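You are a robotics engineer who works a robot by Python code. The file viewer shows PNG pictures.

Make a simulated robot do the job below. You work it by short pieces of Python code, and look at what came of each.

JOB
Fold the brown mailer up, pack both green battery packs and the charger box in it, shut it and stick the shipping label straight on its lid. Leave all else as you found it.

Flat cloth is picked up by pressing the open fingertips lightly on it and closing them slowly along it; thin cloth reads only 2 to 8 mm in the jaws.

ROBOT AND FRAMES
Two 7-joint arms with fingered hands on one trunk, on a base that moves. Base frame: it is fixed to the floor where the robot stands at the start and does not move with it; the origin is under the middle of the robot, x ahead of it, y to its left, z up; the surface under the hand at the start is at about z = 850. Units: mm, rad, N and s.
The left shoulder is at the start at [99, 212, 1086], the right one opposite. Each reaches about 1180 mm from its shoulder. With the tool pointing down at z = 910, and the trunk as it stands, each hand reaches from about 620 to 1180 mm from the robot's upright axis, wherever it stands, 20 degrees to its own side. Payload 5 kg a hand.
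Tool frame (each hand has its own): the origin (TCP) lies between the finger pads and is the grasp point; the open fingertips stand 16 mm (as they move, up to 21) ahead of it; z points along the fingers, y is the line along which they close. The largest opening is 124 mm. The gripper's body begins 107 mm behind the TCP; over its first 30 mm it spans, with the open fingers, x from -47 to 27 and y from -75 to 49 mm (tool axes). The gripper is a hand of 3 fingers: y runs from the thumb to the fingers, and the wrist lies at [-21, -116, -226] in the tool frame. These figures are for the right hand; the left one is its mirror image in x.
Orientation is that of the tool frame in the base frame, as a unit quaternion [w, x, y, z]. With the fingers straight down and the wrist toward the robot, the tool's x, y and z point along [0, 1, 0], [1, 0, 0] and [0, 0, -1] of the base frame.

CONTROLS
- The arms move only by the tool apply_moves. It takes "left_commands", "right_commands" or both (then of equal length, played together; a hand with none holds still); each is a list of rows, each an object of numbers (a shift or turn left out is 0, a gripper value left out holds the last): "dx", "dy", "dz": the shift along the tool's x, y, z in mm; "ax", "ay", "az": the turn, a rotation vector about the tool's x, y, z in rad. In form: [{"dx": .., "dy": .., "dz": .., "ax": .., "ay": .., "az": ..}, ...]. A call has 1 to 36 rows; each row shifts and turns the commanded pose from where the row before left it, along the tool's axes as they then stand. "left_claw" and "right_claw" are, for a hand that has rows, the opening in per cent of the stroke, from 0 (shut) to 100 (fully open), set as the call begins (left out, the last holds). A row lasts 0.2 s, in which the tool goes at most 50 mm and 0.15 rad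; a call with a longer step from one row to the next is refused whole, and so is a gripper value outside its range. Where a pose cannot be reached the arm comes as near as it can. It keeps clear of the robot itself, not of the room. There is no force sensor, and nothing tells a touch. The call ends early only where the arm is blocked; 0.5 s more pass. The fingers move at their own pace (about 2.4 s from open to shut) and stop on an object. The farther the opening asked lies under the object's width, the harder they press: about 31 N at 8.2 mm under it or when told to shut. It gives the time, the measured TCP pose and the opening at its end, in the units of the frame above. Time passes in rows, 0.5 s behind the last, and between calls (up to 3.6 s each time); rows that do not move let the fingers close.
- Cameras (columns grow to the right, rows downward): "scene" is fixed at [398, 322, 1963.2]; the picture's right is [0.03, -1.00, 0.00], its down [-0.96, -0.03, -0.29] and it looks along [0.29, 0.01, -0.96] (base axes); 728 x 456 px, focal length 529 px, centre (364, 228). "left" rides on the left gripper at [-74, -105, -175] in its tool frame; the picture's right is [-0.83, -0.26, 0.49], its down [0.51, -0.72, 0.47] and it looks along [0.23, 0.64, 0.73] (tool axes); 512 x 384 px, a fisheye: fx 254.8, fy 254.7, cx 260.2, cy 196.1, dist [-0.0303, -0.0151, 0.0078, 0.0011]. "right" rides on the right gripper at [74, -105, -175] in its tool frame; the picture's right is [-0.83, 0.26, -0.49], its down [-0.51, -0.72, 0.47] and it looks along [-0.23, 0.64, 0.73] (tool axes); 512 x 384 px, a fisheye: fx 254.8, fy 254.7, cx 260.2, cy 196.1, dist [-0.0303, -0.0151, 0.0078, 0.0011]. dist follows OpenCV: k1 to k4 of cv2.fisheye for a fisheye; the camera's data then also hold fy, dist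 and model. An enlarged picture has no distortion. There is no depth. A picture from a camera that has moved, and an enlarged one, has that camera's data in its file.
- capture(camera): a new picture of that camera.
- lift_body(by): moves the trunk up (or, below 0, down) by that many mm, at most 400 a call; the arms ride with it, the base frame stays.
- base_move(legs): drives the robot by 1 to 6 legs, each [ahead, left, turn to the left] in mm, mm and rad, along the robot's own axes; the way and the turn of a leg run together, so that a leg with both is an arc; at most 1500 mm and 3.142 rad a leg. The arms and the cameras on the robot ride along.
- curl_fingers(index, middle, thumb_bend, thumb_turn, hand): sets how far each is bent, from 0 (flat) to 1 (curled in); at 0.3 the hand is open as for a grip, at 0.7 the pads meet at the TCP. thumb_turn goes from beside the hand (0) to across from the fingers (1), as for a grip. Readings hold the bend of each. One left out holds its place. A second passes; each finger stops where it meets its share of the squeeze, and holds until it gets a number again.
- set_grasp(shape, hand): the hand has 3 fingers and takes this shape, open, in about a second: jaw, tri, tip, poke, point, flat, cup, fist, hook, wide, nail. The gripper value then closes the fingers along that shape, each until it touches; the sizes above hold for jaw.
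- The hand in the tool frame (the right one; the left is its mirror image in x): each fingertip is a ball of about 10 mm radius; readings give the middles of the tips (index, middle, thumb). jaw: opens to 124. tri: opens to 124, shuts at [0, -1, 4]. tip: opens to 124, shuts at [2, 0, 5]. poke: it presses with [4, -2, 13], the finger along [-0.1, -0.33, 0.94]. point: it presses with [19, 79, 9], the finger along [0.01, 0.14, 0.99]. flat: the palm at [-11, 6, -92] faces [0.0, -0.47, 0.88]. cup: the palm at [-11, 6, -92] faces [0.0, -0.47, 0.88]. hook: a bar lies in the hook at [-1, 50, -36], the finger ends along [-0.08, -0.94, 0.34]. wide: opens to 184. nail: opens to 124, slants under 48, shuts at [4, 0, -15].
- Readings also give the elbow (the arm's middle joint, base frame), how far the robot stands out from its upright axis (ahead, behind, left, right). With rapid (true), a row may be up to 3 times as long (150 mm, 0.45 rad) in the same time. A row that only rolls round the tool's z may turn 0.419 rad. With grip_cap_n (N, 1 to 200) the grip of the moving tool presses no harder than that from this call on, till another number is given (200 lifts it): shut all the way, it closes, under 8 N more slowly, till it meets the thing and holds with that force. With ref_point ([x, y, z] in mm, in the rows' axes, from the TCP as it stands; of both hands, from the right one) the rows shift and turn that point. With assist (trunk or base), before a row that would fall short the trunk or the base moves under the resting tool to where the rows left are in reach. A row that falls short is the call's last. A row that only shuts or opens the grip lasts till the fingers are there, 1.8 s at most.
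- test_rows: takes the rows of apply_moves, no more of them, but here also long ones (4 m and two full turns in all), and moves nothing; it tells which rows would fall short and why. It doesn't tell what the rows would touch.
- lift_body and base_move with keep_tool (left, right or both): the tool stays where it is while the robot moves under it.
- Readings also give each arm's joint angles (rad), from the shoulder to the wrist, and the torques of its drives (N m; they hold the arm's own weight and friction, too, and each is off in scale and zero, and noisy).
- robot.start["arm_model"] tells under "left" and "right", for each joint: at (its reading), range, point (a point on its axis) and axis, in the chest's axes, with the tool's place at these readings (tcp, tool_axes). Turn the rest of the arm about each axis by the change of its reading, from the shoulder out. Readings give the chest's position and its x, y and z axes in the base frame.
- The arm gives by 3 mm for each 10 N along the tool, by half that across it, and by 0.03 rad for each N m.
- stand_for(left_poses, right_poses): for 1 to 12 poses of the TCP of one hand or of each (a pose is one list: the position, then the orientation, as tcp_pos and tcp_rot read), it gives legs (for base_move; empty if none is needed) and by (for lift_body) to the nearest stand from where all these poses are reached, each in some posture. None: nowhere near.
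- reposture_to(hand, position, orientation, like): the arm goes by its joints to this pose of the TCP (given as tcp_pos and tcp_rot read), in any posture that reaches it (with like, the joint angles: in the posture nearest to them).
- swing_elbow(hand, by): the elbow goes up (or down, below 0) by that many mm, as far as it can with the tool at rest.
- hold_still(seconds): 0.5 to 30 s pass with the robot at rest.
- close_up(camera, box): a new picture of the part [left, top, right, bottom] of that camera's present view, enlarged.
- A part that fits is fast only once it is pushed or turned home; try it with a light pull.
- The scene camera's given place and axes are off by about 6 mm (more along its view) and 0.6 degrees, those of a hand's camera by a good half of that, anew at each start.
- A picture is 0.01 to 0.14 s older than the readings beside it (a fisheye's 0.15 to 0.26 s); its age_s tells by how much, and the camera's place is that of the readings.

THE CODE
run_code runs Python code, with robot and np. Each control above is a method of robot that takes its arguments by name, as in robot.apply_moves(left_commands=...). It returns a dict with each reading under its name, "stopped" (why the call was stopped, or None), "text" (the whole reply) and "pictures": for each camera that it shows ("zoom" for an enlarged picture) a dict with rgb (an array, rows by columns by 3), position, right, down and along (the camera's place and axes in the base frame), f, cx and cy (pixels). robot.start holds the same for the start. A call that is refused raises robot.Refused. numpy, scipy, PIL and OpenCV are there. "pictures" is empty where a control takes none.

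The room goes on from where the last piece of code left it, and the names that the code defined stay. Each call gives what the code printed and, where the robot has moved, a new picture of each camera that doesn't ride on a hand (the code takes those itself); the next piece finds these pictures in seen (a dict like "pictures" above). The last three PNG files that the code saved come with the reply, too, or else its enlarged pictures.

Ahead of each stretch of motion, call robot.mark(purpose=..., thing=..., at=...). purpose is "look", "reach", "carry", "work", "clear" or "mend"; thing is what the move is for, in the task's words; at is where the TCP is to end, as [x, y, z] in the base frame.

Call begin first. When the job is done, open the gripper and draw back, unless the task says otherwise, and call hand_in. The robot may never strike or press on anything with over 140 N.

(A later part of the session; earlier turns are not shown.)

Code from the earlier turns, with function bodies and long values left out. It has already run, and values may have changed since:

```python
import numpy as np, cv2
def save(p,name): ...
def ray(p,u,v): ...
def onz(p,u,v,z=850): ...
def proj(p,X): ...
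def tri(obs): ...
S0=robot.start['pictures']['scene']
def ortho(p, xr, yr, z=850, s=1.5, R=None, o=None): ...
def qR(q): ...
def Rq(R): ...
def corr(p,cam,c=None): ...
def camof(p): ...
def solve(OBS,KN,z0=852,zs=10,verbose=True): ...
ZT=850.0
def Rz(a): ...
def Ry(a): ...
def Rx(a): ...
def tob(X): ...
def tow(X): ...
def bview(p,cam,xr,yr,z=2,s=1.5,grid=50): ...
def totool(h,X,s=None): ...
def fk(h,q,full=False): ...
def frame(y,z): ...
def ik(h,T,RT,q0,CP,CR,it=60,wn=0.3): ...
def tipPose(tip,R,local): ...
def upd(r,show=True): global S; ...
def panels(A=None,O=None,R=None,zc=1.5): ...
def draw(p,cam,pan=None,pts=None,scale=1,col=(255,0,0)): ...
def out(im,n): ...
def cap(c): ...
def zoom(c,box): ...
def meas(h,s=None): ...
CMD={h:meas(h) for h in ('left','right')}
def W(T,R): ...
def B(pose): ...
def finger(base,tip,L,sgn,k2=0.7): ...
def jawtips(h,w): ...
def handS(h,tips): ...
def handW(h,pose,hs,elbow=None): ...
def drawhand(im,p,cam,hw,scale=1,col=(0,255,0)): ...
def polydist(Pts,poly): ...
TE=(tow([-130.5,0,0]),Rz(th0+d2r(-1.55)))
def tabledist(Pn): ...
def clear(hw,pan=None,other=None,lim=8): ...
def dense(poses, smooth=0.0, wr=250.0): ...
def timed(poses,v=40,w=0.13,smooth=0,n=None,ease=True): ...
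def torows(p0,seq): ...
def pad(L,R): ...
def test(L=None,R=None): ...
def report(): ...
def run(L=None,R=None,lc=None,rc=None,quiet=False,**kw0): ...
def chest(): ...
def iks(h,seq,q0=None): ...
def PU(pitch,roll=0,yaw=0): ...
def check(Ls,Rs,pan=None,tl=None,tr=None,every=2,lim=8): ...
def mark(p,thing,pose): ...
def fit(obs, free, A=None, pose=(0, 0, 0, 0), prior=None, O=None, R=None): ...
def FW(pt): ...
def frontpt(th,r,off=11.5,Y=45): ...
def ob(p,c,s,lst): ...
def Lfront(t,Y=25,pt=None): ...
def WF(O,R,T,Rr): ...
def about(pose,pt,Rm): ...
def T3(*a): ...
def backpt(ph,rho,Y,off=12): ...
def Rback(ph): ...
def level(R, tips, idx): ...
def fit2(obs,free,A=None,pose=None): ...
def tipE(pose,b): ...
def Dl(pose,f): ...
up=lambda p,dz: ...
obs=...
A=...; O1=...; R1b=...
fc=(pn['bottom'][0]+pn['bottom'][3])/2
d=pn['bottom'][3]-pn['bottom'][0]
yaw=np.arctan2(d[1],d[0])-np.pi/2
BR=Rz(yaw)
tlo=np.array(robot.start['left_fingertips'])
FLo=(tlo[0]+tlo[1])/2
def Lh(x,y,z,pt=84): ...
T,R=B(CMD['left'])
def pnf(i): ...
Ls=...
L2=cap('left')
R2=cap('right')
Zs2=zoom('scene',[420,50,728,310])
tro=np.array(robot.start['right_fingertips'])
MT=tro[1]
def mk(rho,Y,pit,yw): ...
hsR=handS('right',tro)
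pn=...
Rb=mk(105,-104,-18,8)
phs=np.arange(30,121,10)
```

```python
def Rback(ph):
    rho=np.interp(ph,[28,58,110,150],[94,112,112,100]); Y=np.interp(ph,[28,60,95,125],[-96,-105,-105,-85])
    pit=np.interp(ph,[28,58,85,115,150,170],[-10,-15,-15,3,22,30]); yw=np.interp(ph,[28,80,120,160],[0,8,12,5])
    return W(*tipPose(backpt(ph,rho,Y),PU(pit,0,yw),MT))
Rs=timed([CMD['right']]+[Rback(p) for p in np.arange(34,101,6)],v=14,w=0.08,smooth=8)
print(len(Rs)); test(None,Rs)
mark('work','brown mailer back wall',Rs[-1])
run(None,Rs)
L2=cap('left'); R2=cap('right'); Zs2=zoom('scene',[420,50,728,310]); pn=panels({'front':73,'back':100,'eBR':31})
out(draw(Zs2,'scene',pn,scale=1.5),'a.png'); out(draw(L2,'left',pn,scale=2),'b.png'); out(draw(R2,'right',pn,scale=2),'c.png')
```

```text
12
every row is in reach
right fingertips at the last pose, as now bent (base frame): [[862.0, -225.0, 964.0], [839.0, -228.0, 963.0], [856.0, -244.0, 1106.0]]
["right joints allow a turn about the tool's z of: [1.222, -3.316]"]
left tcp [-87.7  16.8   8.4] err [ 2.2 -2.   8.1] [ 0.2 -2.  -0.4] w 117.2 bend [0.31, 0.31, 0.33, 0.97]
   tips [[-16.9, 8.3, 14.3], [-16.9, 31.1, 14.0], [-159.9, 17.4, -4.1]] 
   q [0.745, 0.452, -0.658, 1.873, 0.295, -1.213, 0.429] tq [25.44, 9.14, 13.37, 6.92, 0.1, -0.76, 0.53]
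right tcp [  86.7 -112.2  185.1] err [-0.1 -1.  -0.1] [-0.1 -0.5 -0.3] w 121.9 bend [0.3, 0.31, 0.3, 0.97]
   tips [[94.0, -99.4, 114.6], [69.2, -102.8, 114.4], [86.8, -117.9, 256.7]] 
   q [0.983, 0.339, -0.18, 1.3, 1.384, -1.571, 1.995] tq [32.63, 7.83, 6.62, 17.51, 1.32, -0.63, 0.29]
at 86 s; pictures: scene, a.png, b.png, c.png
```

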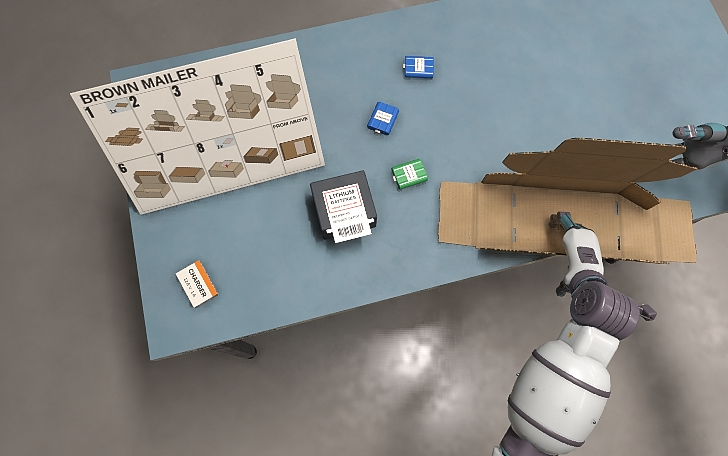

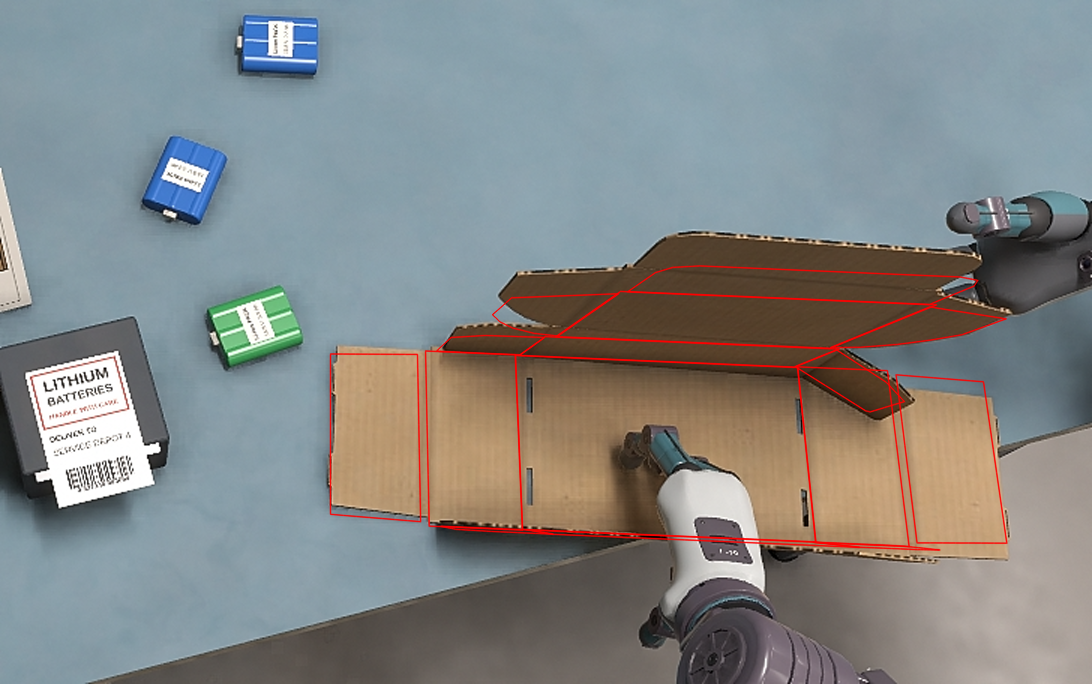

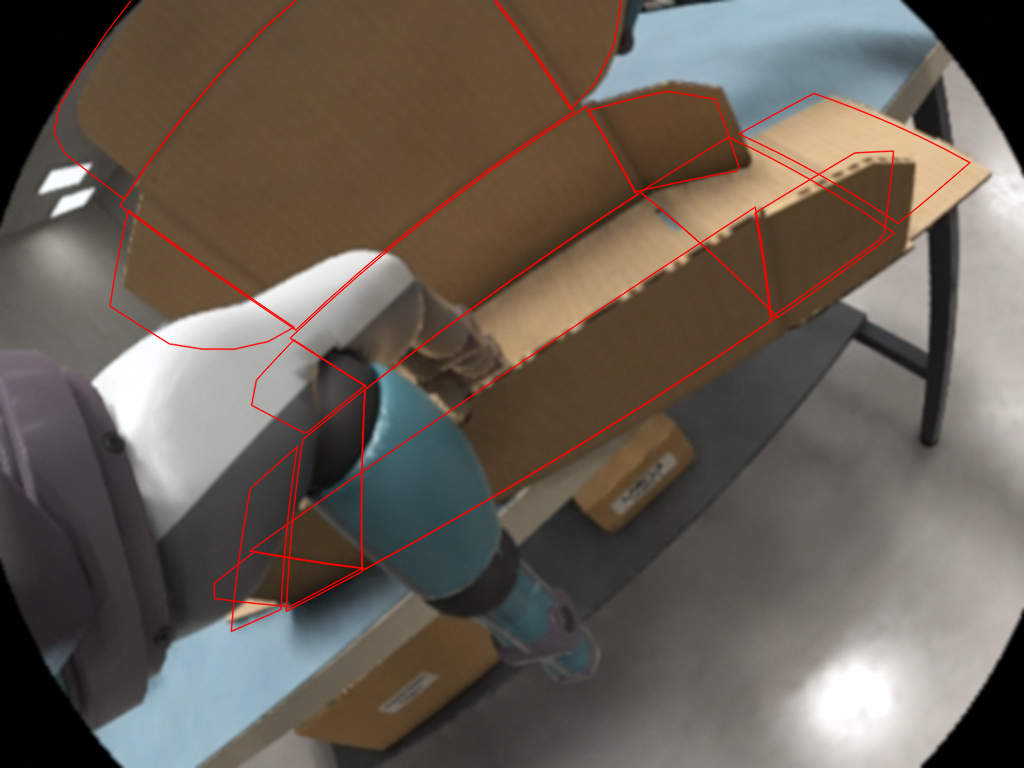

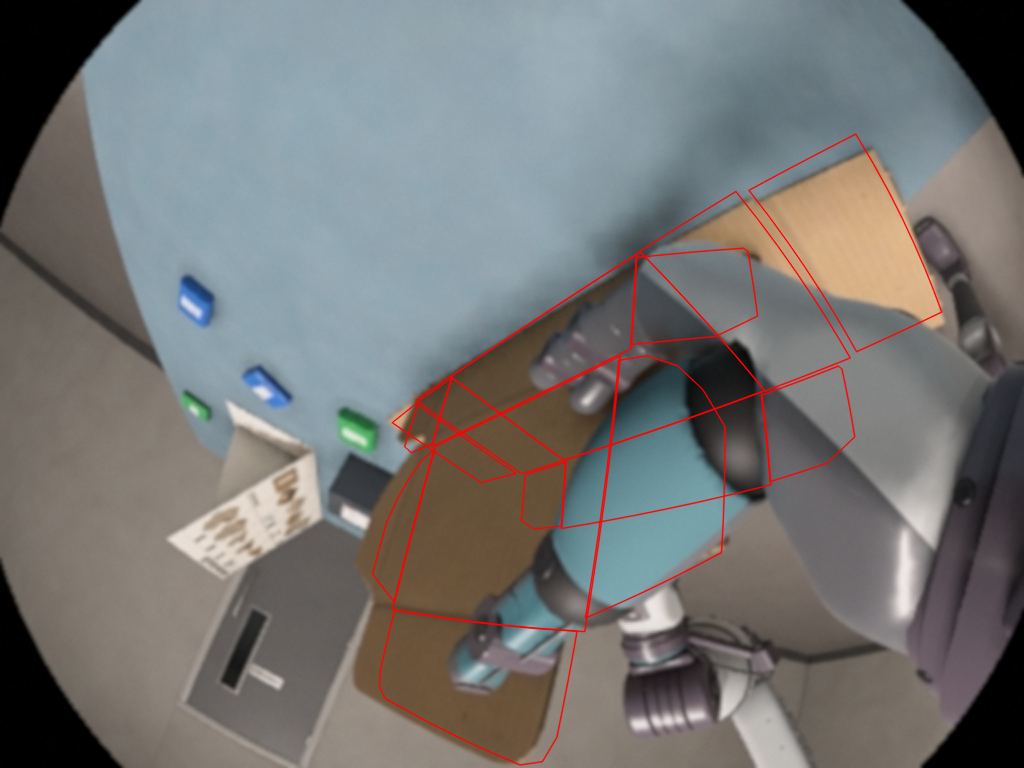

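```python
obs=ob(Zs2,'scene',1.5,[('iL',2,338,346),('iL',3,329,506),('wL',5,519,272),('wL',4,499,296),('wR',5,1010,316),('iR',3,1007,559),('iR',2,992,398),('eBL',3,458,327),('eBR',3,914,400)])
obs+=ob(R2,'right',2,[('iR',2,873,149),('iR',3,946,325)])+ob(L2,'left',2,[('iR',3,991,174),('iR',2,831,96),('eFR',3,914,161),('front',3,762,210),('iL',3,227,622),('eBR',3,724,89)])
A,O1,R1b=fit2(obs,['x','y','yaw','front','back','eBR','lid','wR'],{'front':73,'eBR':31,'back':95})
BO,BR=O1,R1b
Rs=timed([CMD['right']]+[Rback(p) for p in np.arange(90,41,-6)],v=22,w=0.1,smooth=8)
t85=jawtips('left',105); RS3=level(FW(90),t85,(0,1,2)); c3=(t85[:2].mean(0)+t85[2])/2
def Ls3(x,y,z): return W(*tipPose((x,y,z),RS3,c3))
T,R=B(CMD['left'])
Lp=[CMD['left'],W(T+[0,0,60],R),W(T+[0,25,115],R),Ls3(-20,190,112),Ls3(0,225,85),Ls3(0,225,24)]
Ls=timed(Lp,v=42,w=0.1,smooth=30)
check(Ls,[Rs[-1]],panels({'front':73,'back':42,'eBR':31}),every=1,lim=15,tl=lambda i:jawtips('left',max(105,124-10*i)))
print(tob(onz(corr(S0,'scene'),428,180,860)))
```

```text
{'x': -3.7, 'y': -2.7, 'yaw': -2.2, 'front': 74.3, 'back': 95.2, 'eBR': 26.3, 'lid': 0.1, 'wR': 3.3} res [1.2 1.  0.6 0.2 1.9 1.2 0.6 0.6 1.3 1.5 0.5 1.5 0.8 1.9 1.7 3.7 1.3]
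0 L 0/0.64 index_tip-table:13 middle_tip-table:13 index-bottom:14 index_tip-bottom:10 middle-bottom:15 middle_tip-bottom:10 | R 0/0.62 middle-back:14 index-lid:13 middle-lid:1 middle_tip-lid:-1 index-wR:5 middle-wR:1 middle_tip-wR:3
1 L 0/0.60  | R 0/0.64 middle-back:14 index-lid:13 middle-lid:1 middle_tip-lid:-1 index-wR:5 middle-wR:1 middle_tip-wR:3
2 L 0/0.57  | R 0/0.65 middle-back:14 index-lid:13 middle-lid:1 middle_tip-lid:-1 index-wR:5 middle-wR:1 middle_tip-wR:3
3 L 0/0.61  | R 0/0.66 middle-back:14 index-lid:13 middle-lid:1 middle_tip-lid:-1 index-wR:5 middle-wR:1 middle_tip-wR:3
4 L 0/0.69  | R 0/0.67 middle-back:14 index-lid:13 middle-lid:1 middle_tip-lid:-1 index-wR:5 middle-wR:1 middle_tip-wR:3
5 L 0/0.73  | R 0/0.68 middle-back:14 index-lid:13 middle-lid:1 middle_tip-lid:-1 index-wR:5 middle-wR:1 middle_tip-wR:3
6 L 0/0.76  | R 0/0.69 middle-back:14 index-lid:13 middle-lid:1 middle_tip-lid:-1 index-wR:5 middle-wR:1 middle_tip-wR:3
7 L 0/0.82  | R 0/0.70 middle-back:14 index-lid:13 middle-lid:1 middle_tip-lid:-1 index-wR:5 middle-wR:1 middle_tip-wR:3
8 L 0/0.89  | R 0/0.70 middle-back:14 index-lid:13 middle-lid:1 middle_tip-lid:-1 index-wR:5 middle-wR:1 middle_tip-wR:3
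9 L 0/0.94  | R 0/0.71 middle-back:14 index-lid:13 middle-lid:1 middle_tip-lid:-1 index-wR:5 middle-wR:1 middle_tip-wR:3
10 L 0/0.97 index_tip-table:14 middle_tip-table:14 thumb_tip-table:14 index_tip-iL:11 middle_tip-iL:11 thumb_tip-iL:11 | R 0/0.72 middle-back:14 index-lid:13 middle-lid:1 middle_tip-lid:-1 index-wR:5 middle-wR:1 middle_tip-wR:3
[ 68.99 309.56  10.  ]
at 86 s; pictures: none, as the robot has not moved
```

```python
Ls2=[CMD['left']]*(len(Rs)-1)+Ls+timed([Ls3(0,225,24),Ls3(0,225,3)],v=7)
mark('work','brown mailer side wall',Ls2[-1])
run(Ls2,Rs,lc=None)
L2=cap('left'); R2=cap('right'); Zs2=zoom('scene',[420,50,728,310]); pn=panels({'front':73,'back':45,'eBR':27})
out(draw(Zs2,'scene',pn,scale=1.5),'a.png'); out(draw(L2,'left',pn,scale=2),'b.png'); out(draw(R2,'right',pn,scale=2),'c.png')
```

```text
["left joints allow a turn about the tool's z of: [1.571, -2.618]", "right joints allow a turn about the tool's z of: [0.698, -2.443]"]
left tcp [  2.8 223.1  14.1] err [2.4 0.1 7.4] [ 0.2 -0.1 -0. ] w 120.6 bend [0.3, 0.3, 0.25, 0.97]
   tips [[72.8, 214.4, 10.1], [75.6, 238.4, 11.0], [-70.4, 223.0, 10.9]] 
   q [1.002, 0.483, -0.553, 1.367, 0.665, -1.134, 0.012] tq [31.51, 12.19, 12.92, 6.75, 0.21, -0.61, 0.29]
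right tcp [ 179.4 -121.3  129.7] err [ 2.1 -1.8 -0.9] [-0.1 -0.1  0.2] w 122.9 bend [0.3, 0.3, 0.3, 0.97]
   tips [[187.6, -101.8, 60.8], [164.5, -101.9, 60.1], [179.7, -134.8, 200.2]] 
   q [1.025, 0.291, -0.11, 1.016, 1.388, -1.41, 1.827] tq [35.37, 9.09, 5.57, 20.19, 1.42, -0.01, 0.32]
at 92 s; pictures: scene, a.png, b.png, c.png
```

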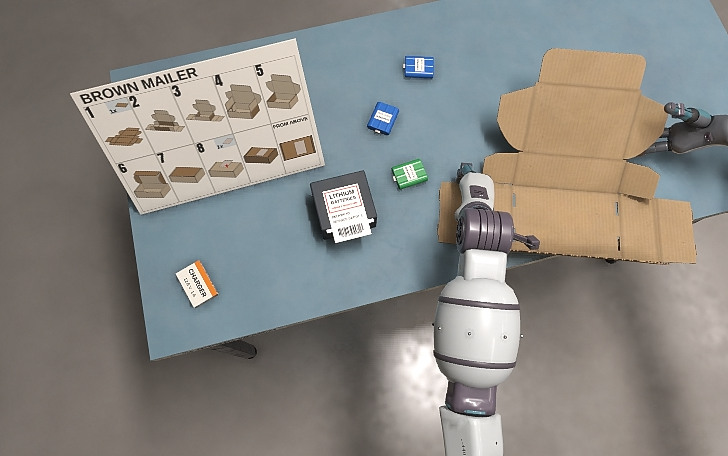

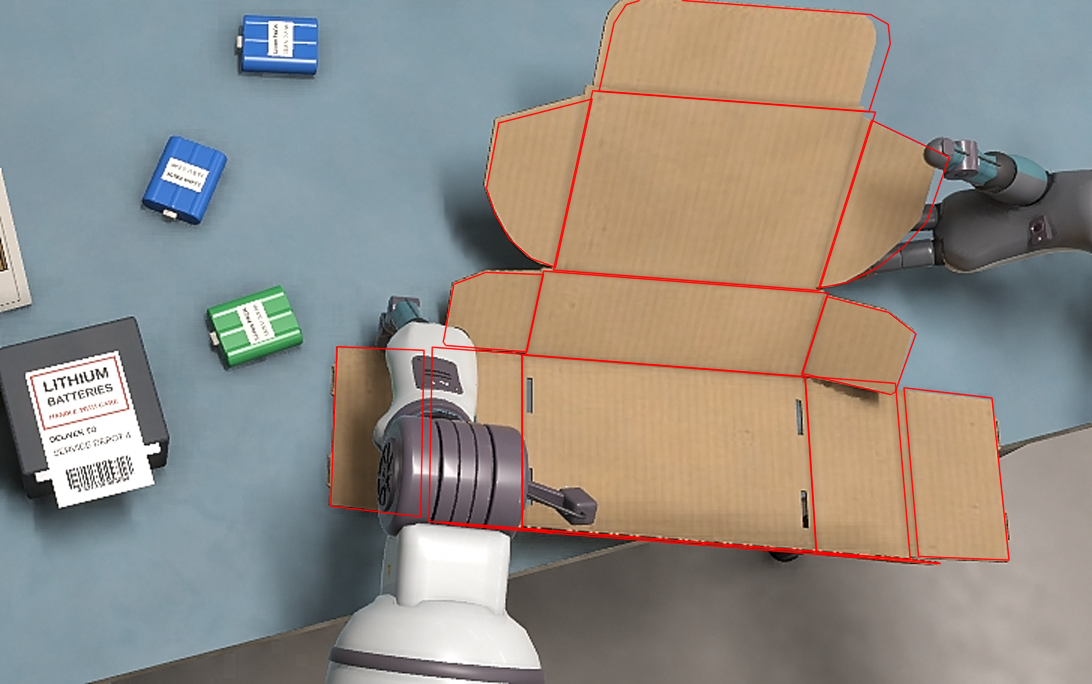

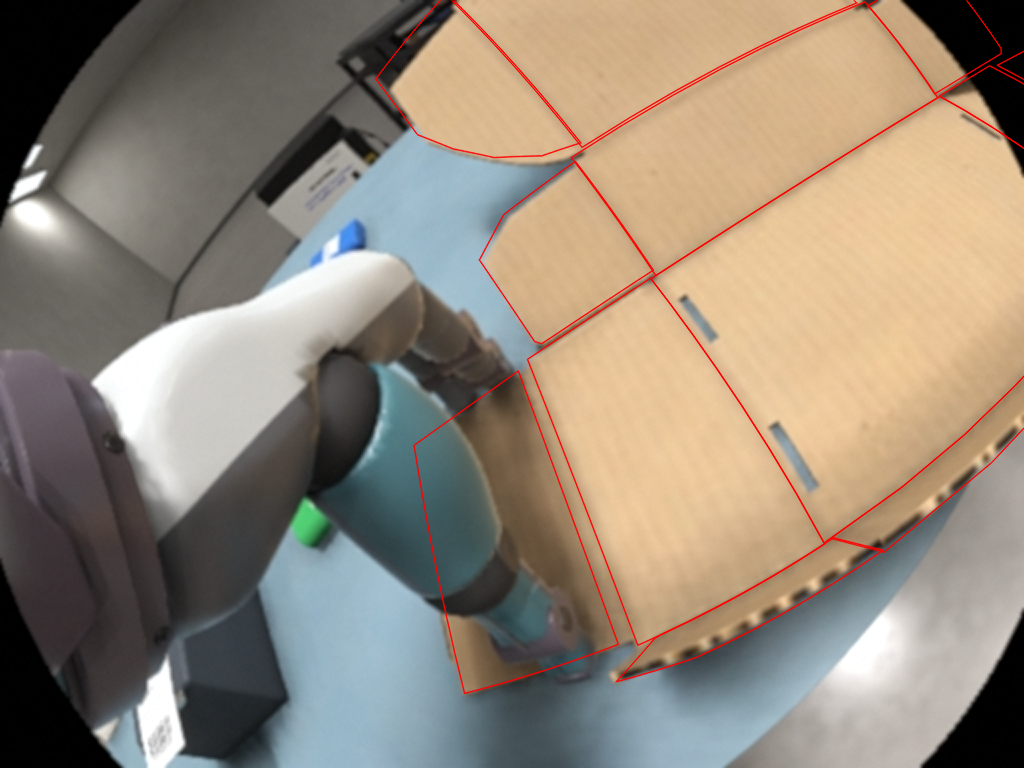

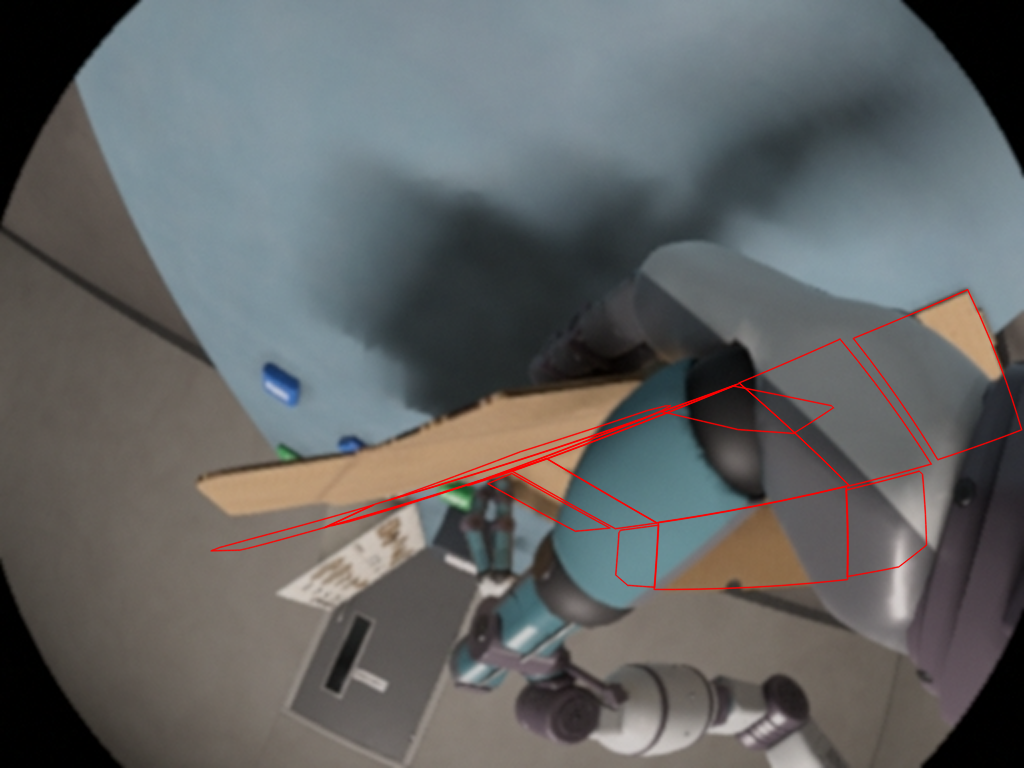

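```python
Za=zoom('left',[210,150,290,230]); Zb=zoom('left',[245,285,325,365])
out(np.hstack([draw(Za,'left',pn),draw(Zb,'left',pn)]),'a.png')
phs=np.arange(45,171,10)
def pnb(ph):
    fr=73 if ph<157 else 73-(ph-157)*3
    return {k:v for k,v in panels({'front':fr,'back':ph,'eBR':27 if ph<150 else 10}).items() if k not in('bottom','iL')}
check([meas('left')],[Rback(p) for p in phs],lambda i:pnb(phs[i]),every=1,lim=12,tr=tro)
```

```text
0 L 0/0.89 index-table:4 index_tip-table:0 middle-table:6 middle_tip-table:1 thumb-table:6 thumb_tip-table:1 index-oL:9 index_tip-oL:7 | R 0/0.61 middle-lid:2 middle_tip-lid:1 index-wR:8 middle-wR:2 middle_tip-wR:3
1 L 0/0.90 index-table:4 index_tip-table:0 middle-table:6 middle_tip-table:1 thumb-table:6 thumb_tip-table:1 index-oL:9 index_tip-oL:7 | R 0/0.60 middle-lid:2 middle_tip-lid:0 middle-wR:2 middle_tip-wR:2
2 L 0/0.90 index-table:4 index_tip-table:0 middle-table:6 middle_tip-table:1 thumb-table:6 thumb_tip-table:1 index-oL:9 index_tip-oL:7 | R 0/0.59 middle-lid:1 middle_tip-lid:1 middle-wR:1 middle_tip-wR:1
3 L 0/0.91 index-table:4 index_tip-table:0 middle-table:6 middle_tip-table:1 thumb-table:6 thumb_tip-table:1 index-oL:9 index_tip-oL:7 | R 0/0.59 middle-lid:1 middle_tip-lid:0 middle-wR:1 middle_tip-wR:1
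4 L 0/0.92 index-table:4 index_tip-table:0 middle-table:6 middle_tip-table:1 thumb-table:6 thumb_tip-table:1 index-oL:9 index_tip-oL:7 | R 0/0.60 middle-lid:1 middle_tip-lid:0 middle-wR:1 middle_tip-wR:1
5 L 0/0.93 index-table:4 index_tip-table:0 middle-table:6 middle_tip-table:1 thumb-table:6 thumb_tip-table:1 index-eBL:12 index-oL:9 index_tip-oL:7 | R 0/0.61 middle-lid:1 middle_tip-lid:1 middle-wR:1 middle_tip-wR:1
6 L 0/0.94 index-table:4 index_tip-table:0 middle-table:6 middle_tip-table:1 thumb-table:6 thumb_tip-table:1 index-eBL:9 index-oL:9 index_tip-oL:7 | R 0/0.61 middle-lid:0 middle_tip-lid:1 middle-wR:0 middle_tip-wR:5
7 L 0/0.94 index-table:4 index_tip-table:0 middle-table:6 middle_tip-table:1 thumb-table:6 thumb_tip-table:1 index-eBL:8 index-oL:9 index_tip-oL:7 | R 0/0.61 middle-lid:0 middle_tip-lid:1 middle-wR:0 middle_tip-wR:10
8 L 0/0.95 index-table:4 index_tip-table:0 middle-table:6 middle_tip-table:1 thumb-table:6 thumb_tip-table:1 palm-wL:10 index-eBL:11 index-oL:9 index_tip-oL:7 | R 0/0.62 middle-lid:0 middle_tip-lid:1 middle-wR:1
9 L 0/0.96 index-table:4 index_tip-table:0 middle-table:6 middle_tip-table:1 thumb-table:6 thumb_tip-table:1 index-oL:9 index_tip-oL:7 | R 0/0.62 middle-lid:1 middle_tip-lid:0 middle-wR:1
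10 L 0/0.96 index-table:4 index_tip-table:0 middle-table:6 middle_tip-table:1 thumb-table:6 thumb_tip-table:1 index-oL:9 index_tip-oL:7 | R 0/0.52 middle-lid:1 middle_tip-lid:1 middle-wR:2
11 L 0/0.97 index-table:4 index_tip-table:0 middle-table:6 middle_tip-table:1 thumb-table:6 thumb_tip-table:1 index-oL:9 index_tip-oL:7 | R 0/0.43 index_tip-lid:12 middle-lid:1 middle_tip-lid:0 middle-wR:3
12 L 0/0.97 index-table:4 index_tip-table:0 middle-table:6 middle_tip-table:1 thumb-table:6 thumb_tip-table:1 index-oL:9 index_tip-oL:7 | R 0/0.38 index-back:11 index_tip-back:8 index-lid:11 index_tip-lid:8 middle-lid:1 middle_tip-lid:0 middle-wR:4
at 92 s; pictures: a.png
```

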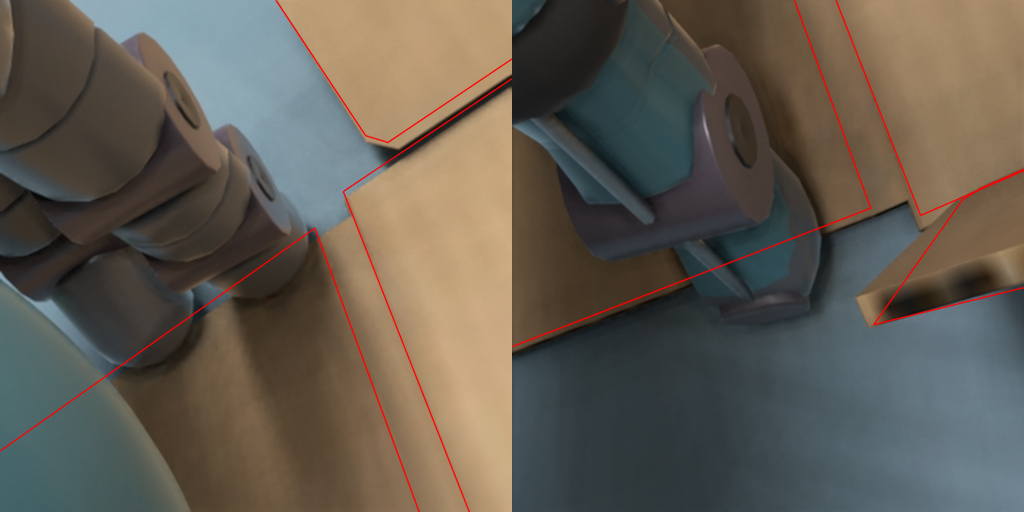

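```python
Rs=timed([CMD['right']]+[Rback(p) for p in np.arange(48,127,6)],v=18,w=0.08,smooth=8)
Rs=[CMD['right']]+Rs
mark('work','brown mailer back wall',Rs[-1])
run([CMD['left']]*len(Rs),Rs,lc=89)
L2=cap('left'); R2=cap('right'); Zs2=zoom('scene',[420,80,728,340]); pn=panels({'front':73,'back':124,'eBR':27})
out(draw(Zs2,'scene',pn,scale=1.5),'a.png'); out(draw(L2,'left',pn,scale=2),'b.png'); out(draw(R2,'right',pn,scale=2),'c.png')
```

```text
["left joints allow a turn about the tool's z of: [1.571, -2.618]", "right joints allow a turn about the tool's z of: [1.222, -4.712]"]
left tcp [  1.7 220.2  18.2] err [ 1.2 -2.7 11.5] [ 0.2  0.1 -0.5] w 110.7 bend [0.37, 0.36, 0.35, 0.99]
   tips [[56.7, 210.9, 10.7], [63.9, 236.5, 14.3], [-58.5, 224.3, 12.3]] 
   q [1.007, 0.485, -0.553, 1.368, 0.674, -1.14, 0.003] tq [29.14, 11.93, 11.31, 5.31, -0.14, -0.72, 0.35]
right tcp [ 40.2 -77.  169.5] err [ 2.5 -1.3  2.1] [-0.1 -0.9 -0.3] w 121.7 bend [0.3, 0.32, 0.3, 0.97]
   tips [[51.2, -82.4, 98.5], [27.5, -84.0, 101.6], [36.6, -64.3, 240.1]] 
   q [0.965, 0.372, -0.325, 1.518, 1.204, -1.606, 2.224] tq [27.84, 5.39, 5.8, 14.3, 0.98, -1.64, 0.36]
at 95 s; pictures: scene, a.png, b.png, c.png
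```

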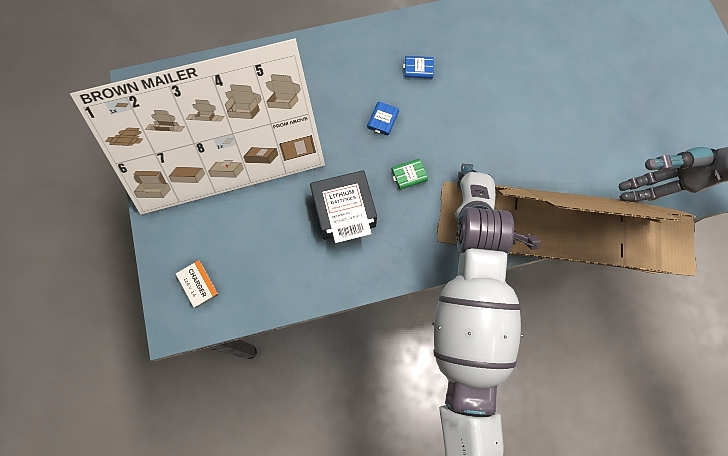

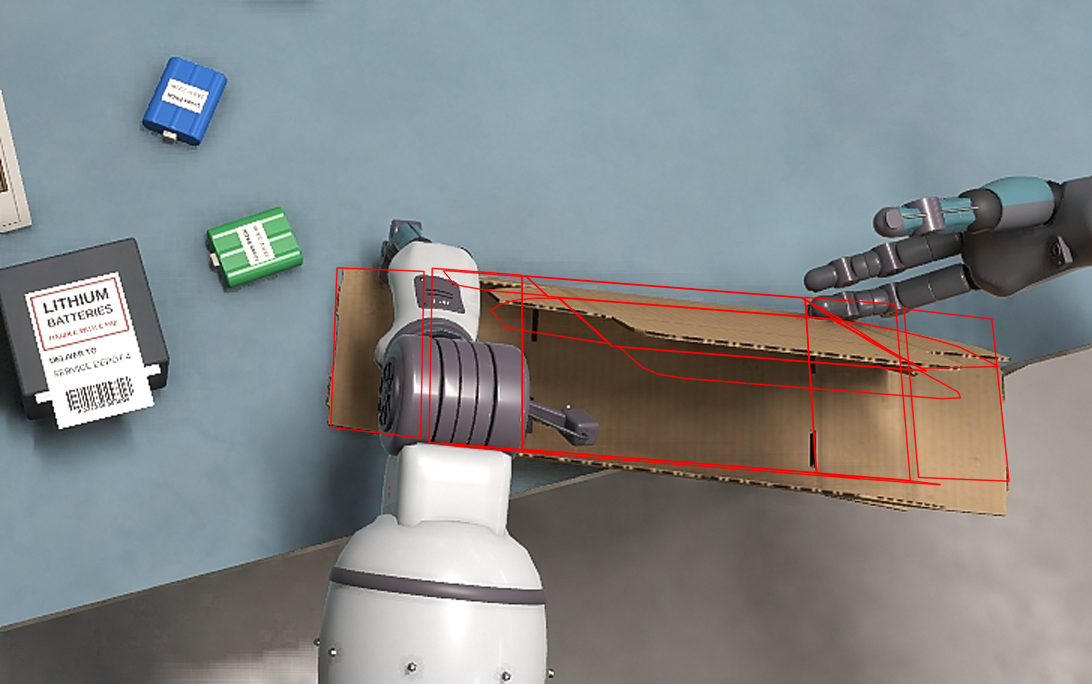

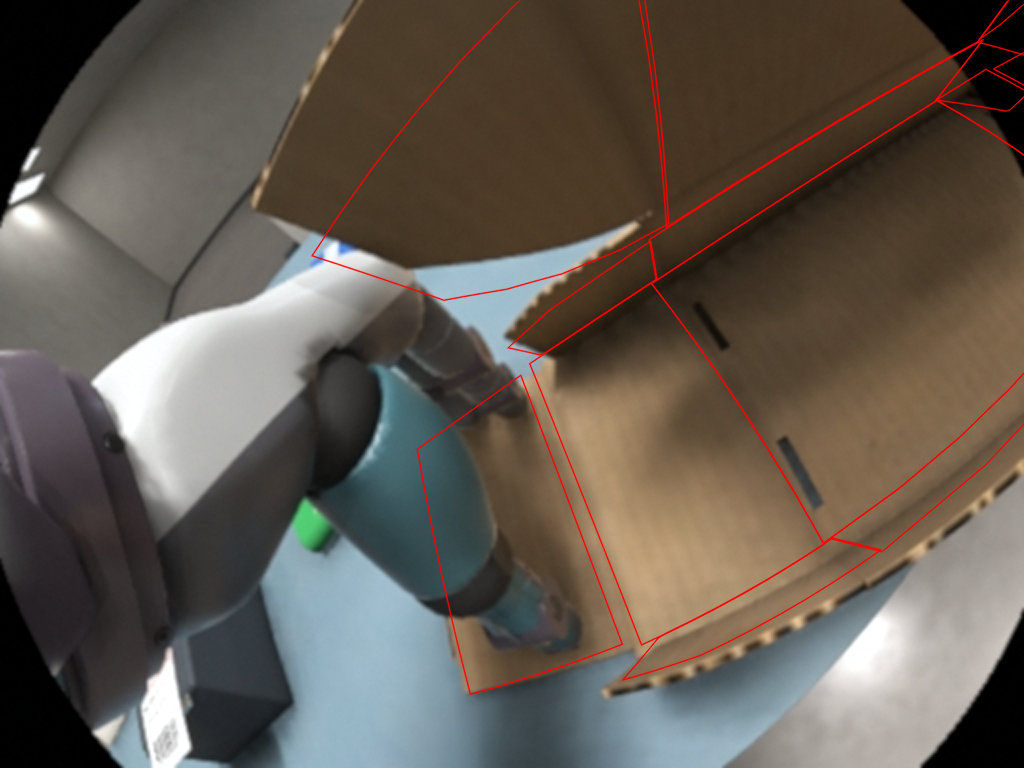

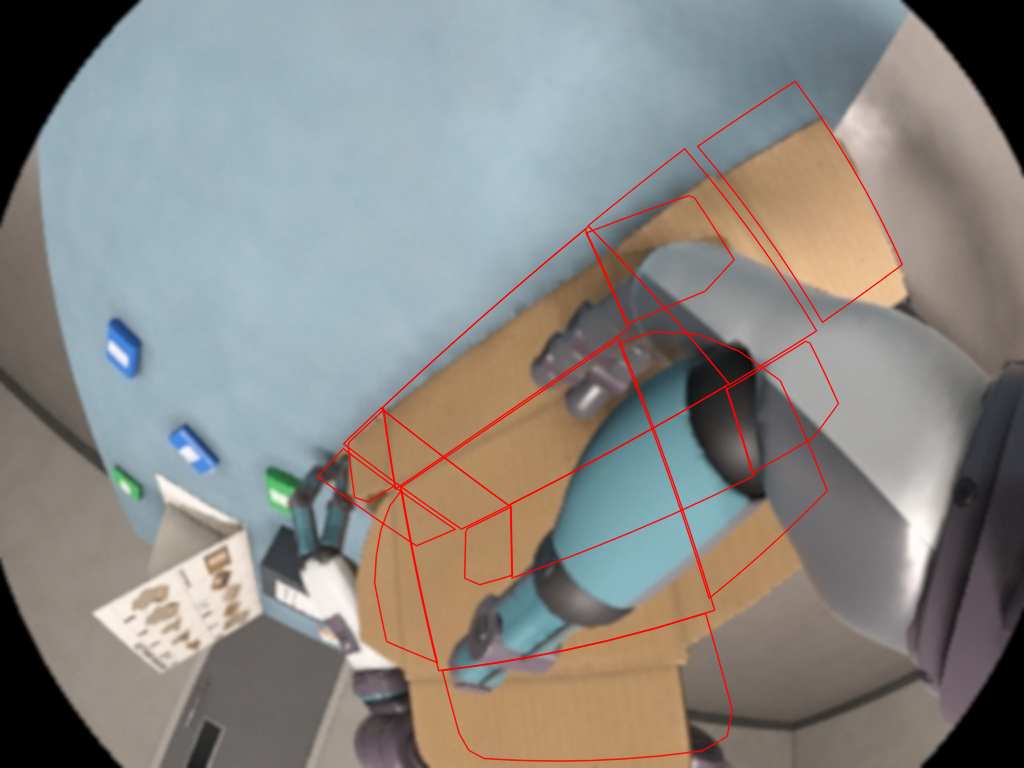

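```python
obs=ob(Zs2,'scene',1.5,[('iL',2,345,269),('iL',3,329,425),('wR',5,1008,356),('iR',3,1005,515),('eFR',3,937,509)])
obs+=ob(R2,'right',2,[('iR',2,822,121),('iR',3,906,301),('lid',3,687,662)])+ob(L2,'left',2,[('iL',3,465,690),('eFL',3,605,692),('eBL',3,508,335),('wL',5,255,208),('front',2,866,585)])
A,O1,R1b=fit2(obs,['x','y','yaw','front','back','lid','roll'],{'front':73,'eBR':27,'back':115})
yaw=np.arctan2(R1b[1,0],R1b[0,0]); BO,BR=O1,Rz(yaw)
report(); print('edge',tob(TE[0]),tob(TE[0]+TE[1]@[0,-250,0]),tob(TE[0]+TE[1]@[0,200,0]))
def Rback2(ph):
    rho=np.interp(ph,[114,150,170],[103,88,84]); Y=np.interp(ph,[114,150],[-84,-72])
    pit=np.interp(ph,[114,150,170],[8,22,30]); yw=np.interp(ph,[114,160],[14,6])
    return W(*tipPose(backpt(ph,rho,Y),PU(pit,0,yw),MT))
phs=np.arange(118,171,8)
check([meas('left')],[Rback2(p) for p in phs],lambda i:pnb(phs[i]),every=1,lim=8,tr=tro)
```

```text
{'x': -13.3, 'y': 1.2, 'yaw': -3.1, 'front': 74.9, 'back': 115.8, 'lid': -0.2, 'roll': -0.8} res [4.8 4.  1.  2.8 1.4 3.7 4.4 9.9 1.3 0.4 1.4 5.8 0.6]
left tcp [  3.1 219.6  18.2] err [ 1.3 -2.7 11.5] [ 0.2  0.1 -0.5] w 110.7 bend [0.37, 0.36, 0.35, 0.99]
   tips [[58.6, 213.2, 10.7], [64.4, 239.2, 14.3], [-57.2, 220.4, 12.3]] 
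   q [1.007, 0.485, -0.553, 1.368, 0.674, -1.14, 0.003] tq [29.14, 11.93, 11.31, 5.31, -0.14, -0.72, 0.35]
right tcp [ 57.6 -75.2 169.5] err [ 2.6 -1.1  2.1] [-0.1 -0.9 -0.3] w 121.7 bend [0.3, 0.32, 0.3, 0.97]
   tips [[68.9, -79.9, 98.5], [45.3, -82.9, 101.6], [53.3, -62.6, 240.1]] 
   q [0.965, 0.372, -0.325, 1.518, 1.204, -1.606, 2.224] tq [27.84, 5.39, 5.8, 14.3, 0.98, -1.64, 0.36]
edge [-42.5  -40.41   0.  ] [  51.75 -271.97    0.  ] [-117.9   144.83    0.  ]
0 L 0/0.87 index-table:5 index_tip-table:1 middle_tip-table:4 thumb-table:8 thumb_tip-table:2 palm-wL:8 index-eBL:7 index_tip-oL:6 | R 0/0.44 middle-lid:1 middle_tip-lid:1 middle-wR:3
1 L 0/0.88 index-table:5 index_tip-table:1 middle_tip-table:4 thumb-table:8 thumb_tip-table:2 palm-wL:5 index_tip-oL:6 | R 0/0.48 middle-lid:1 middle_tip-lid:0 middle-wR:3
2 L 0/0.89 index-table:5 index_tip-table:1 middle_tip-table:4 thumb-table:8 thumb_tip-table:2 index_tip-oL:6 | R 0/0.50 middle-lid:1 middle_tip-lid:1 middle-wR:4
3 L 0/0.90 index-table:5 index_tip-table:1 middle_tip-table:4 thumb-table:8 thumb_tip-table:2 index_tip-oL:6 | R 0/0.50 middle-back:7 middle_tip-back:8 middle-lid:1 middle_tip-lid:0 middle-wR:6
4 L 0/0.91 index-table:5 index_tip-table:1 middle_tip-table:4 thumb-table:8 thumb_tip-table:2 index_tip-oL:6 | R 0/0.45 middle-back:6 middle_tip-back:5 middle-lid:1 middle_tip-lid:1 middle-wR:7
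5 L 0/0.92 index-table:5 index_tip-table:1 middle_tip-table:4 thumb-table:8 thumb_tip-table:2 index_tip-oL:6 | R 0/0.40 middle-back:5 middle_tip-back:4 middle-lid:1 middle_tip-lid:1
6 L 0/0.93 index-table:5 index_tip-table:1 middle_tip-table:4 thumb-table:8 thumb_tip-table:2 index_tip-oL:6 | R 0/0.37 index_tip-back:8 middle-back:4 middle_tip-back:3 middle-lid:1 middle_tip-lid:1
at 95 s; pictures: none, as the robot has not moved
```

```python
Rs=timed([CMD['right']]+[Rback2(p) for p in np.arange(120,157,4)],v=12,w=0.07,smooth=6)
mark('work','brown mailer back wall',Rs[-1])
run(None,Rs)
L2=cap('left'); R2=cap('right'); Zs2=zoom('scene',[420,100,728,360]); pn=panels({'front':74,'back':154,'eBR':20})
out(draw(Zs2,'scene',pn,scale=1.5),'a.png'); out(draw(L2,'left',pn,scale=2),'b.png'); out(draw(R2,'right',pn,scale=2),'c.png')
```

```text
["right joints allow a turn about the tool's z of: [0.873, -6.283]"]
left tcp [  4.4 221.4  17.2] err [ 2.7 -0.8 10.5] [ 0.5 -0.2 -0.3] w 110.3 bend [0.34, 0.36, 0.34, 0.99]
   tips [[68.7, 216.0, 11.3], [65.2, 239.4, 15.5], [-59.5, 221.2, 12.4]] 
   q [1.005, 0.485, -0.553, 1.368, 0.668, -1.134, 0.003] tq [29.82, 11.46, 11.19, 5.97, 0.47, -1.26, 0.51]
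right tcp [ 17.9 -49.  118.5] err [ 2.9 -4.   3. ] [-0.8 -0.7  0.2] w 120.3 bend [0.3, 0.34, 0.3, 0.97]
   tips [[30.6, -74.4, 52.3], [7.5, -73.9, 56.2], [13.2, -17.1, 182.7]] 
   q [0.96, 0.351, -0.483, 1.639, 0.944, -1.67, 2.501] tq [25.49, -1.21, 4.4, 12.03, 1.18, -1.54, 0.43]
at 99 s; pictures: scene, a.png, b.png, c.png
```

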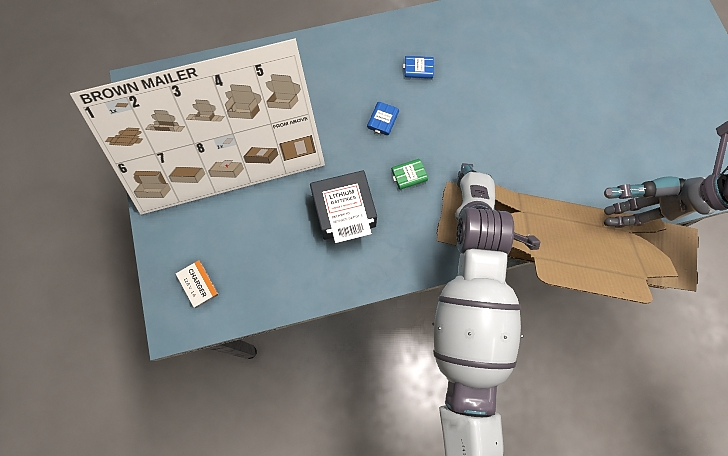

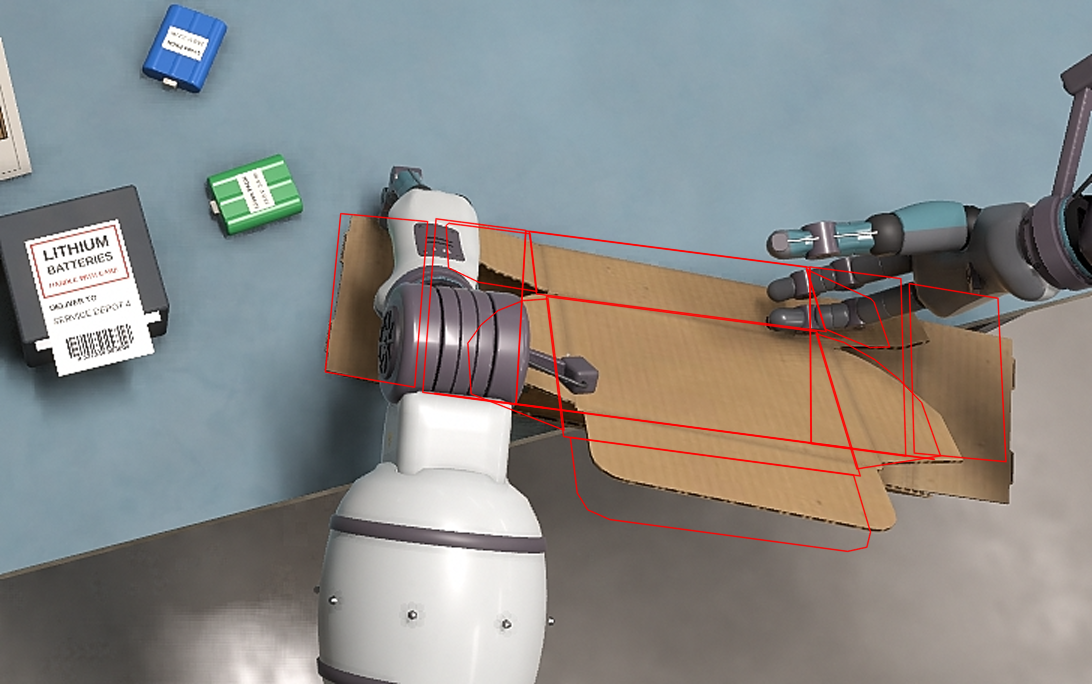

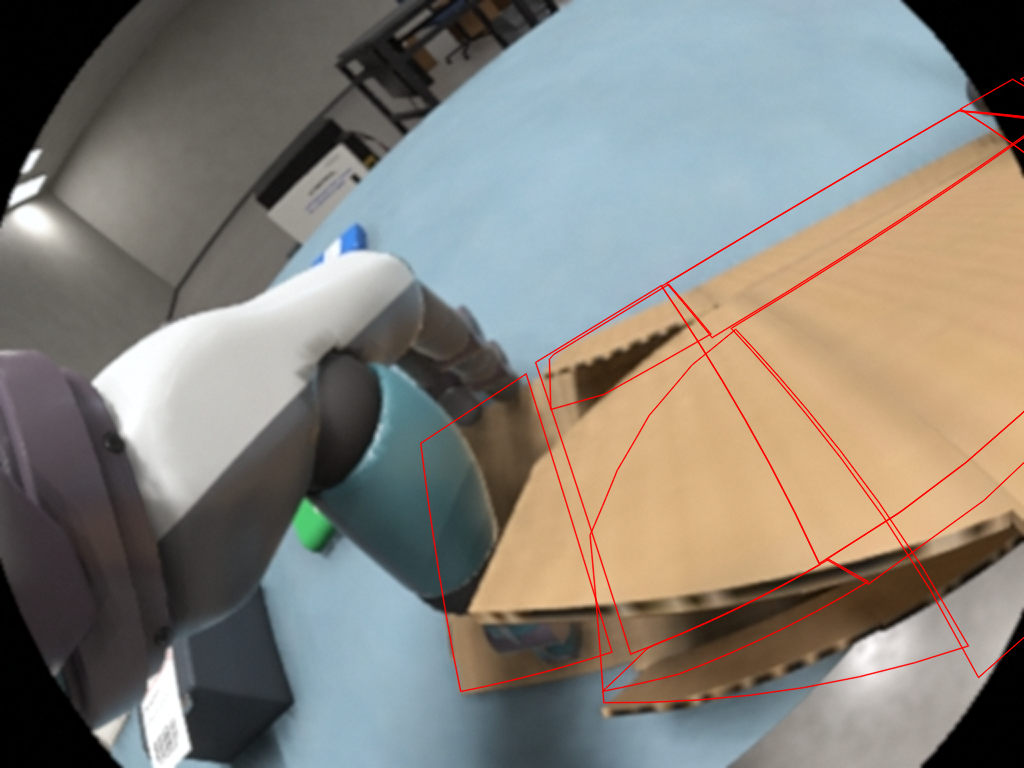

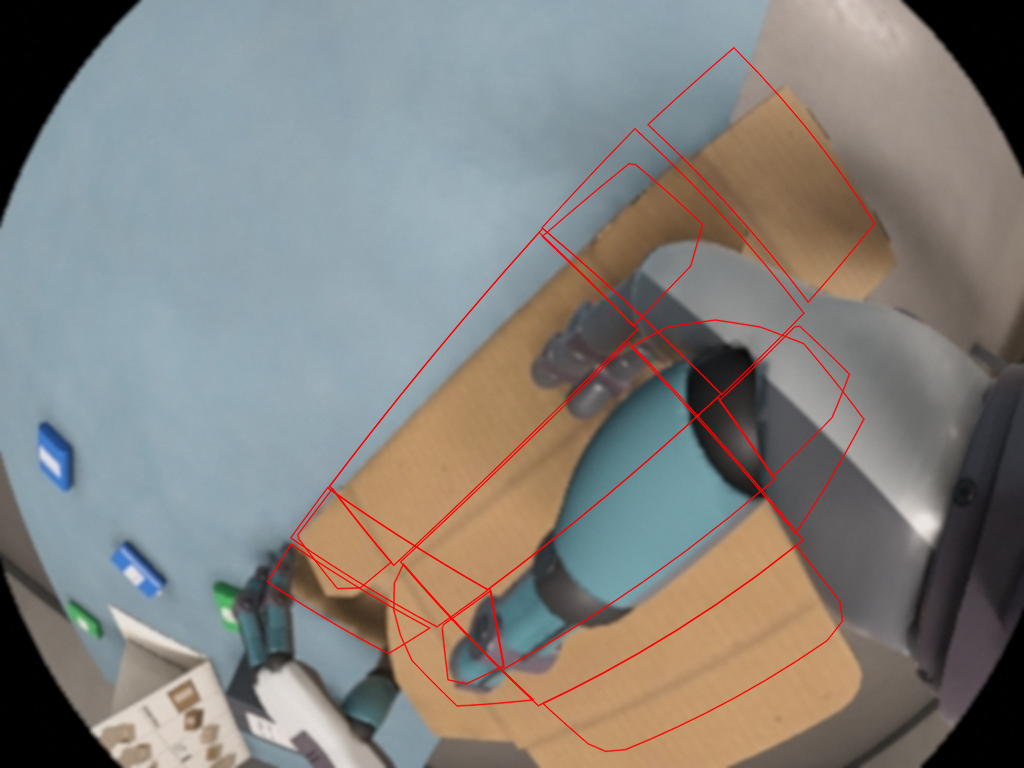

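```python
obs=ob(Zs2,'scene',1.5,[('iL',2,352,215),('iL',3,326,371),('wR',5,962,461),('wR',4,941,418),('iR',3,1009,502),('iR',2,1012,338),('eBR',3,928,343)])
obs+=ob(R2,'right',2,[('iR',2,789,87),('iR',3,896,265),('lid',2,520,748)])+ob(L2,'left',2,[('iL',3,461,690),('eFL',3,604,713),('wL',5,470,612),('front',2,882,630)])
A,O1,R1b=fit2(obs,['x','y','yaw','front','back','lid'],{'front':73,'eBR':27,'back':138})
BO,BR=O1,R1b
report(); print('edge',tob(TE[0]),tob(TE[0]+TE[1]@[0,-250,0]),tob(TE[0]+TE[1]@[0,200,0]))
T,R=B(CMD['right']); tip=T+R@MT; print(tip)
Rn=PU(30,0,8)
Rs=timed([CMD['right'],W(*tipPose(tip+[-3,0,-14],PU(28,0,9),MT)),W(*tipPose(tip+[-5,0,-26],Rn,MT))],v=6,w=0.05)
mark('work','brown mailer back wall',Rs[-1])
run(None,Rs)
L2=cap('left'); R2=cap('right'); Zs2=zoom('scene',[420,100,728,360]); pn=panels({'front':70,'back':160,'eBR':20})
out(draw(Zs2,'scene',pn,scale=1.5),'a.png'); out(draw(L2,'left',pn,scale=2),'b.png'); out(draw(R2,'right',pn,scale=2),'c.png')
```

```text
{'x': -18.1, 'y': -4.6, 'yaw': -3.8, 'front': 73.1, 'back': 140.2, 'lid': 3.3} res [ 0.5  0.4  3.9  5.2  3.   2.5 38.4  2.4  1.6  2.1  0.2  0.2  4.2  0.5]
left tcp [  7.5 227.   17.2] err [ 2.7 -0.6 10.5] [ 0.5 -0.1 -0.3] w 110.3 bend [0.34, 0.36, 0.34, 0.99]
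   tips [[72.0, 225.9, 11.3], [67.0, 249.0, 15.5], [-56.3, 222.6, 12.4]] 
   q [1.005, 0.485, -0.553, 1.368, 0.668, -1.134, 0.003] tq [29.82, 11.46, 11.19, 5.97, 0.47, -1.26, 0.51]
right tcp [ 38.9 -41.9 118.5] err [ 3.2 -3.8  3. ] [-0.8 -0.8  0.2] w 120.3 bend [0.3, 0.34, 0.3, 0.97]
   tips [[53.2, -66.4, 52.3], [30.1, -67.4, 56.2], [32.0, -10.4, 182.7]] 
   q [0.96, 0.351, -0.483, 1.639, 0.944, -1.67, 2.501] tq [25.49, -1.21, 4.4, 12.03, 1.18, -1.54, 0.43]
edge [-21.97 -37.32   0.  ] [  87.39 -262.13    0.  ] [-109.46  142.53    0.  ]
[ 25.11 -65.85  47.77]
["right joints allow a turn about the tool's z of: [0.698, -6.283]"]
left tcp [  4.6 226.5  17.3] err [-0.1 -1.2 10.6] [ 0.4  0.  -0.5] w 110.8 bend [0.34, 0.35, 0.34, 0.99]
   tips [[69.2, 225.1, 11.2], [65.3, 248.0, 14.6], [-58.0, 222.5, 12.3]] 
   q [1.005, 0.483, -0.555, 1.365, 0.667, -1.136, 0.005] tq [29.57, 12.26, 11.42, 6.24, 0.46, -1.26, 0.45]
right tcp [ 34.3 -36.3 101.5] err [ 3.3 -4.2 14.8] [-1.9 -0.3  0.5] w 118.9 bend [0.3, 0.36, 0.3, 0.97]
   tips [[48.1, -68.8, 38.7], [21.9, -67.0, 46.0], [28.2, 2.7, 161.5]] 
   q [0.991, 0.328, -0.545, 1.613, 0.871, -1.733, 2.571] tq [10.89, 1.54, -5.33, -1.33, 0.26, -4.68, 0.45]
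at 102 s; pictures: scene, a.png, b.png, c.png
```

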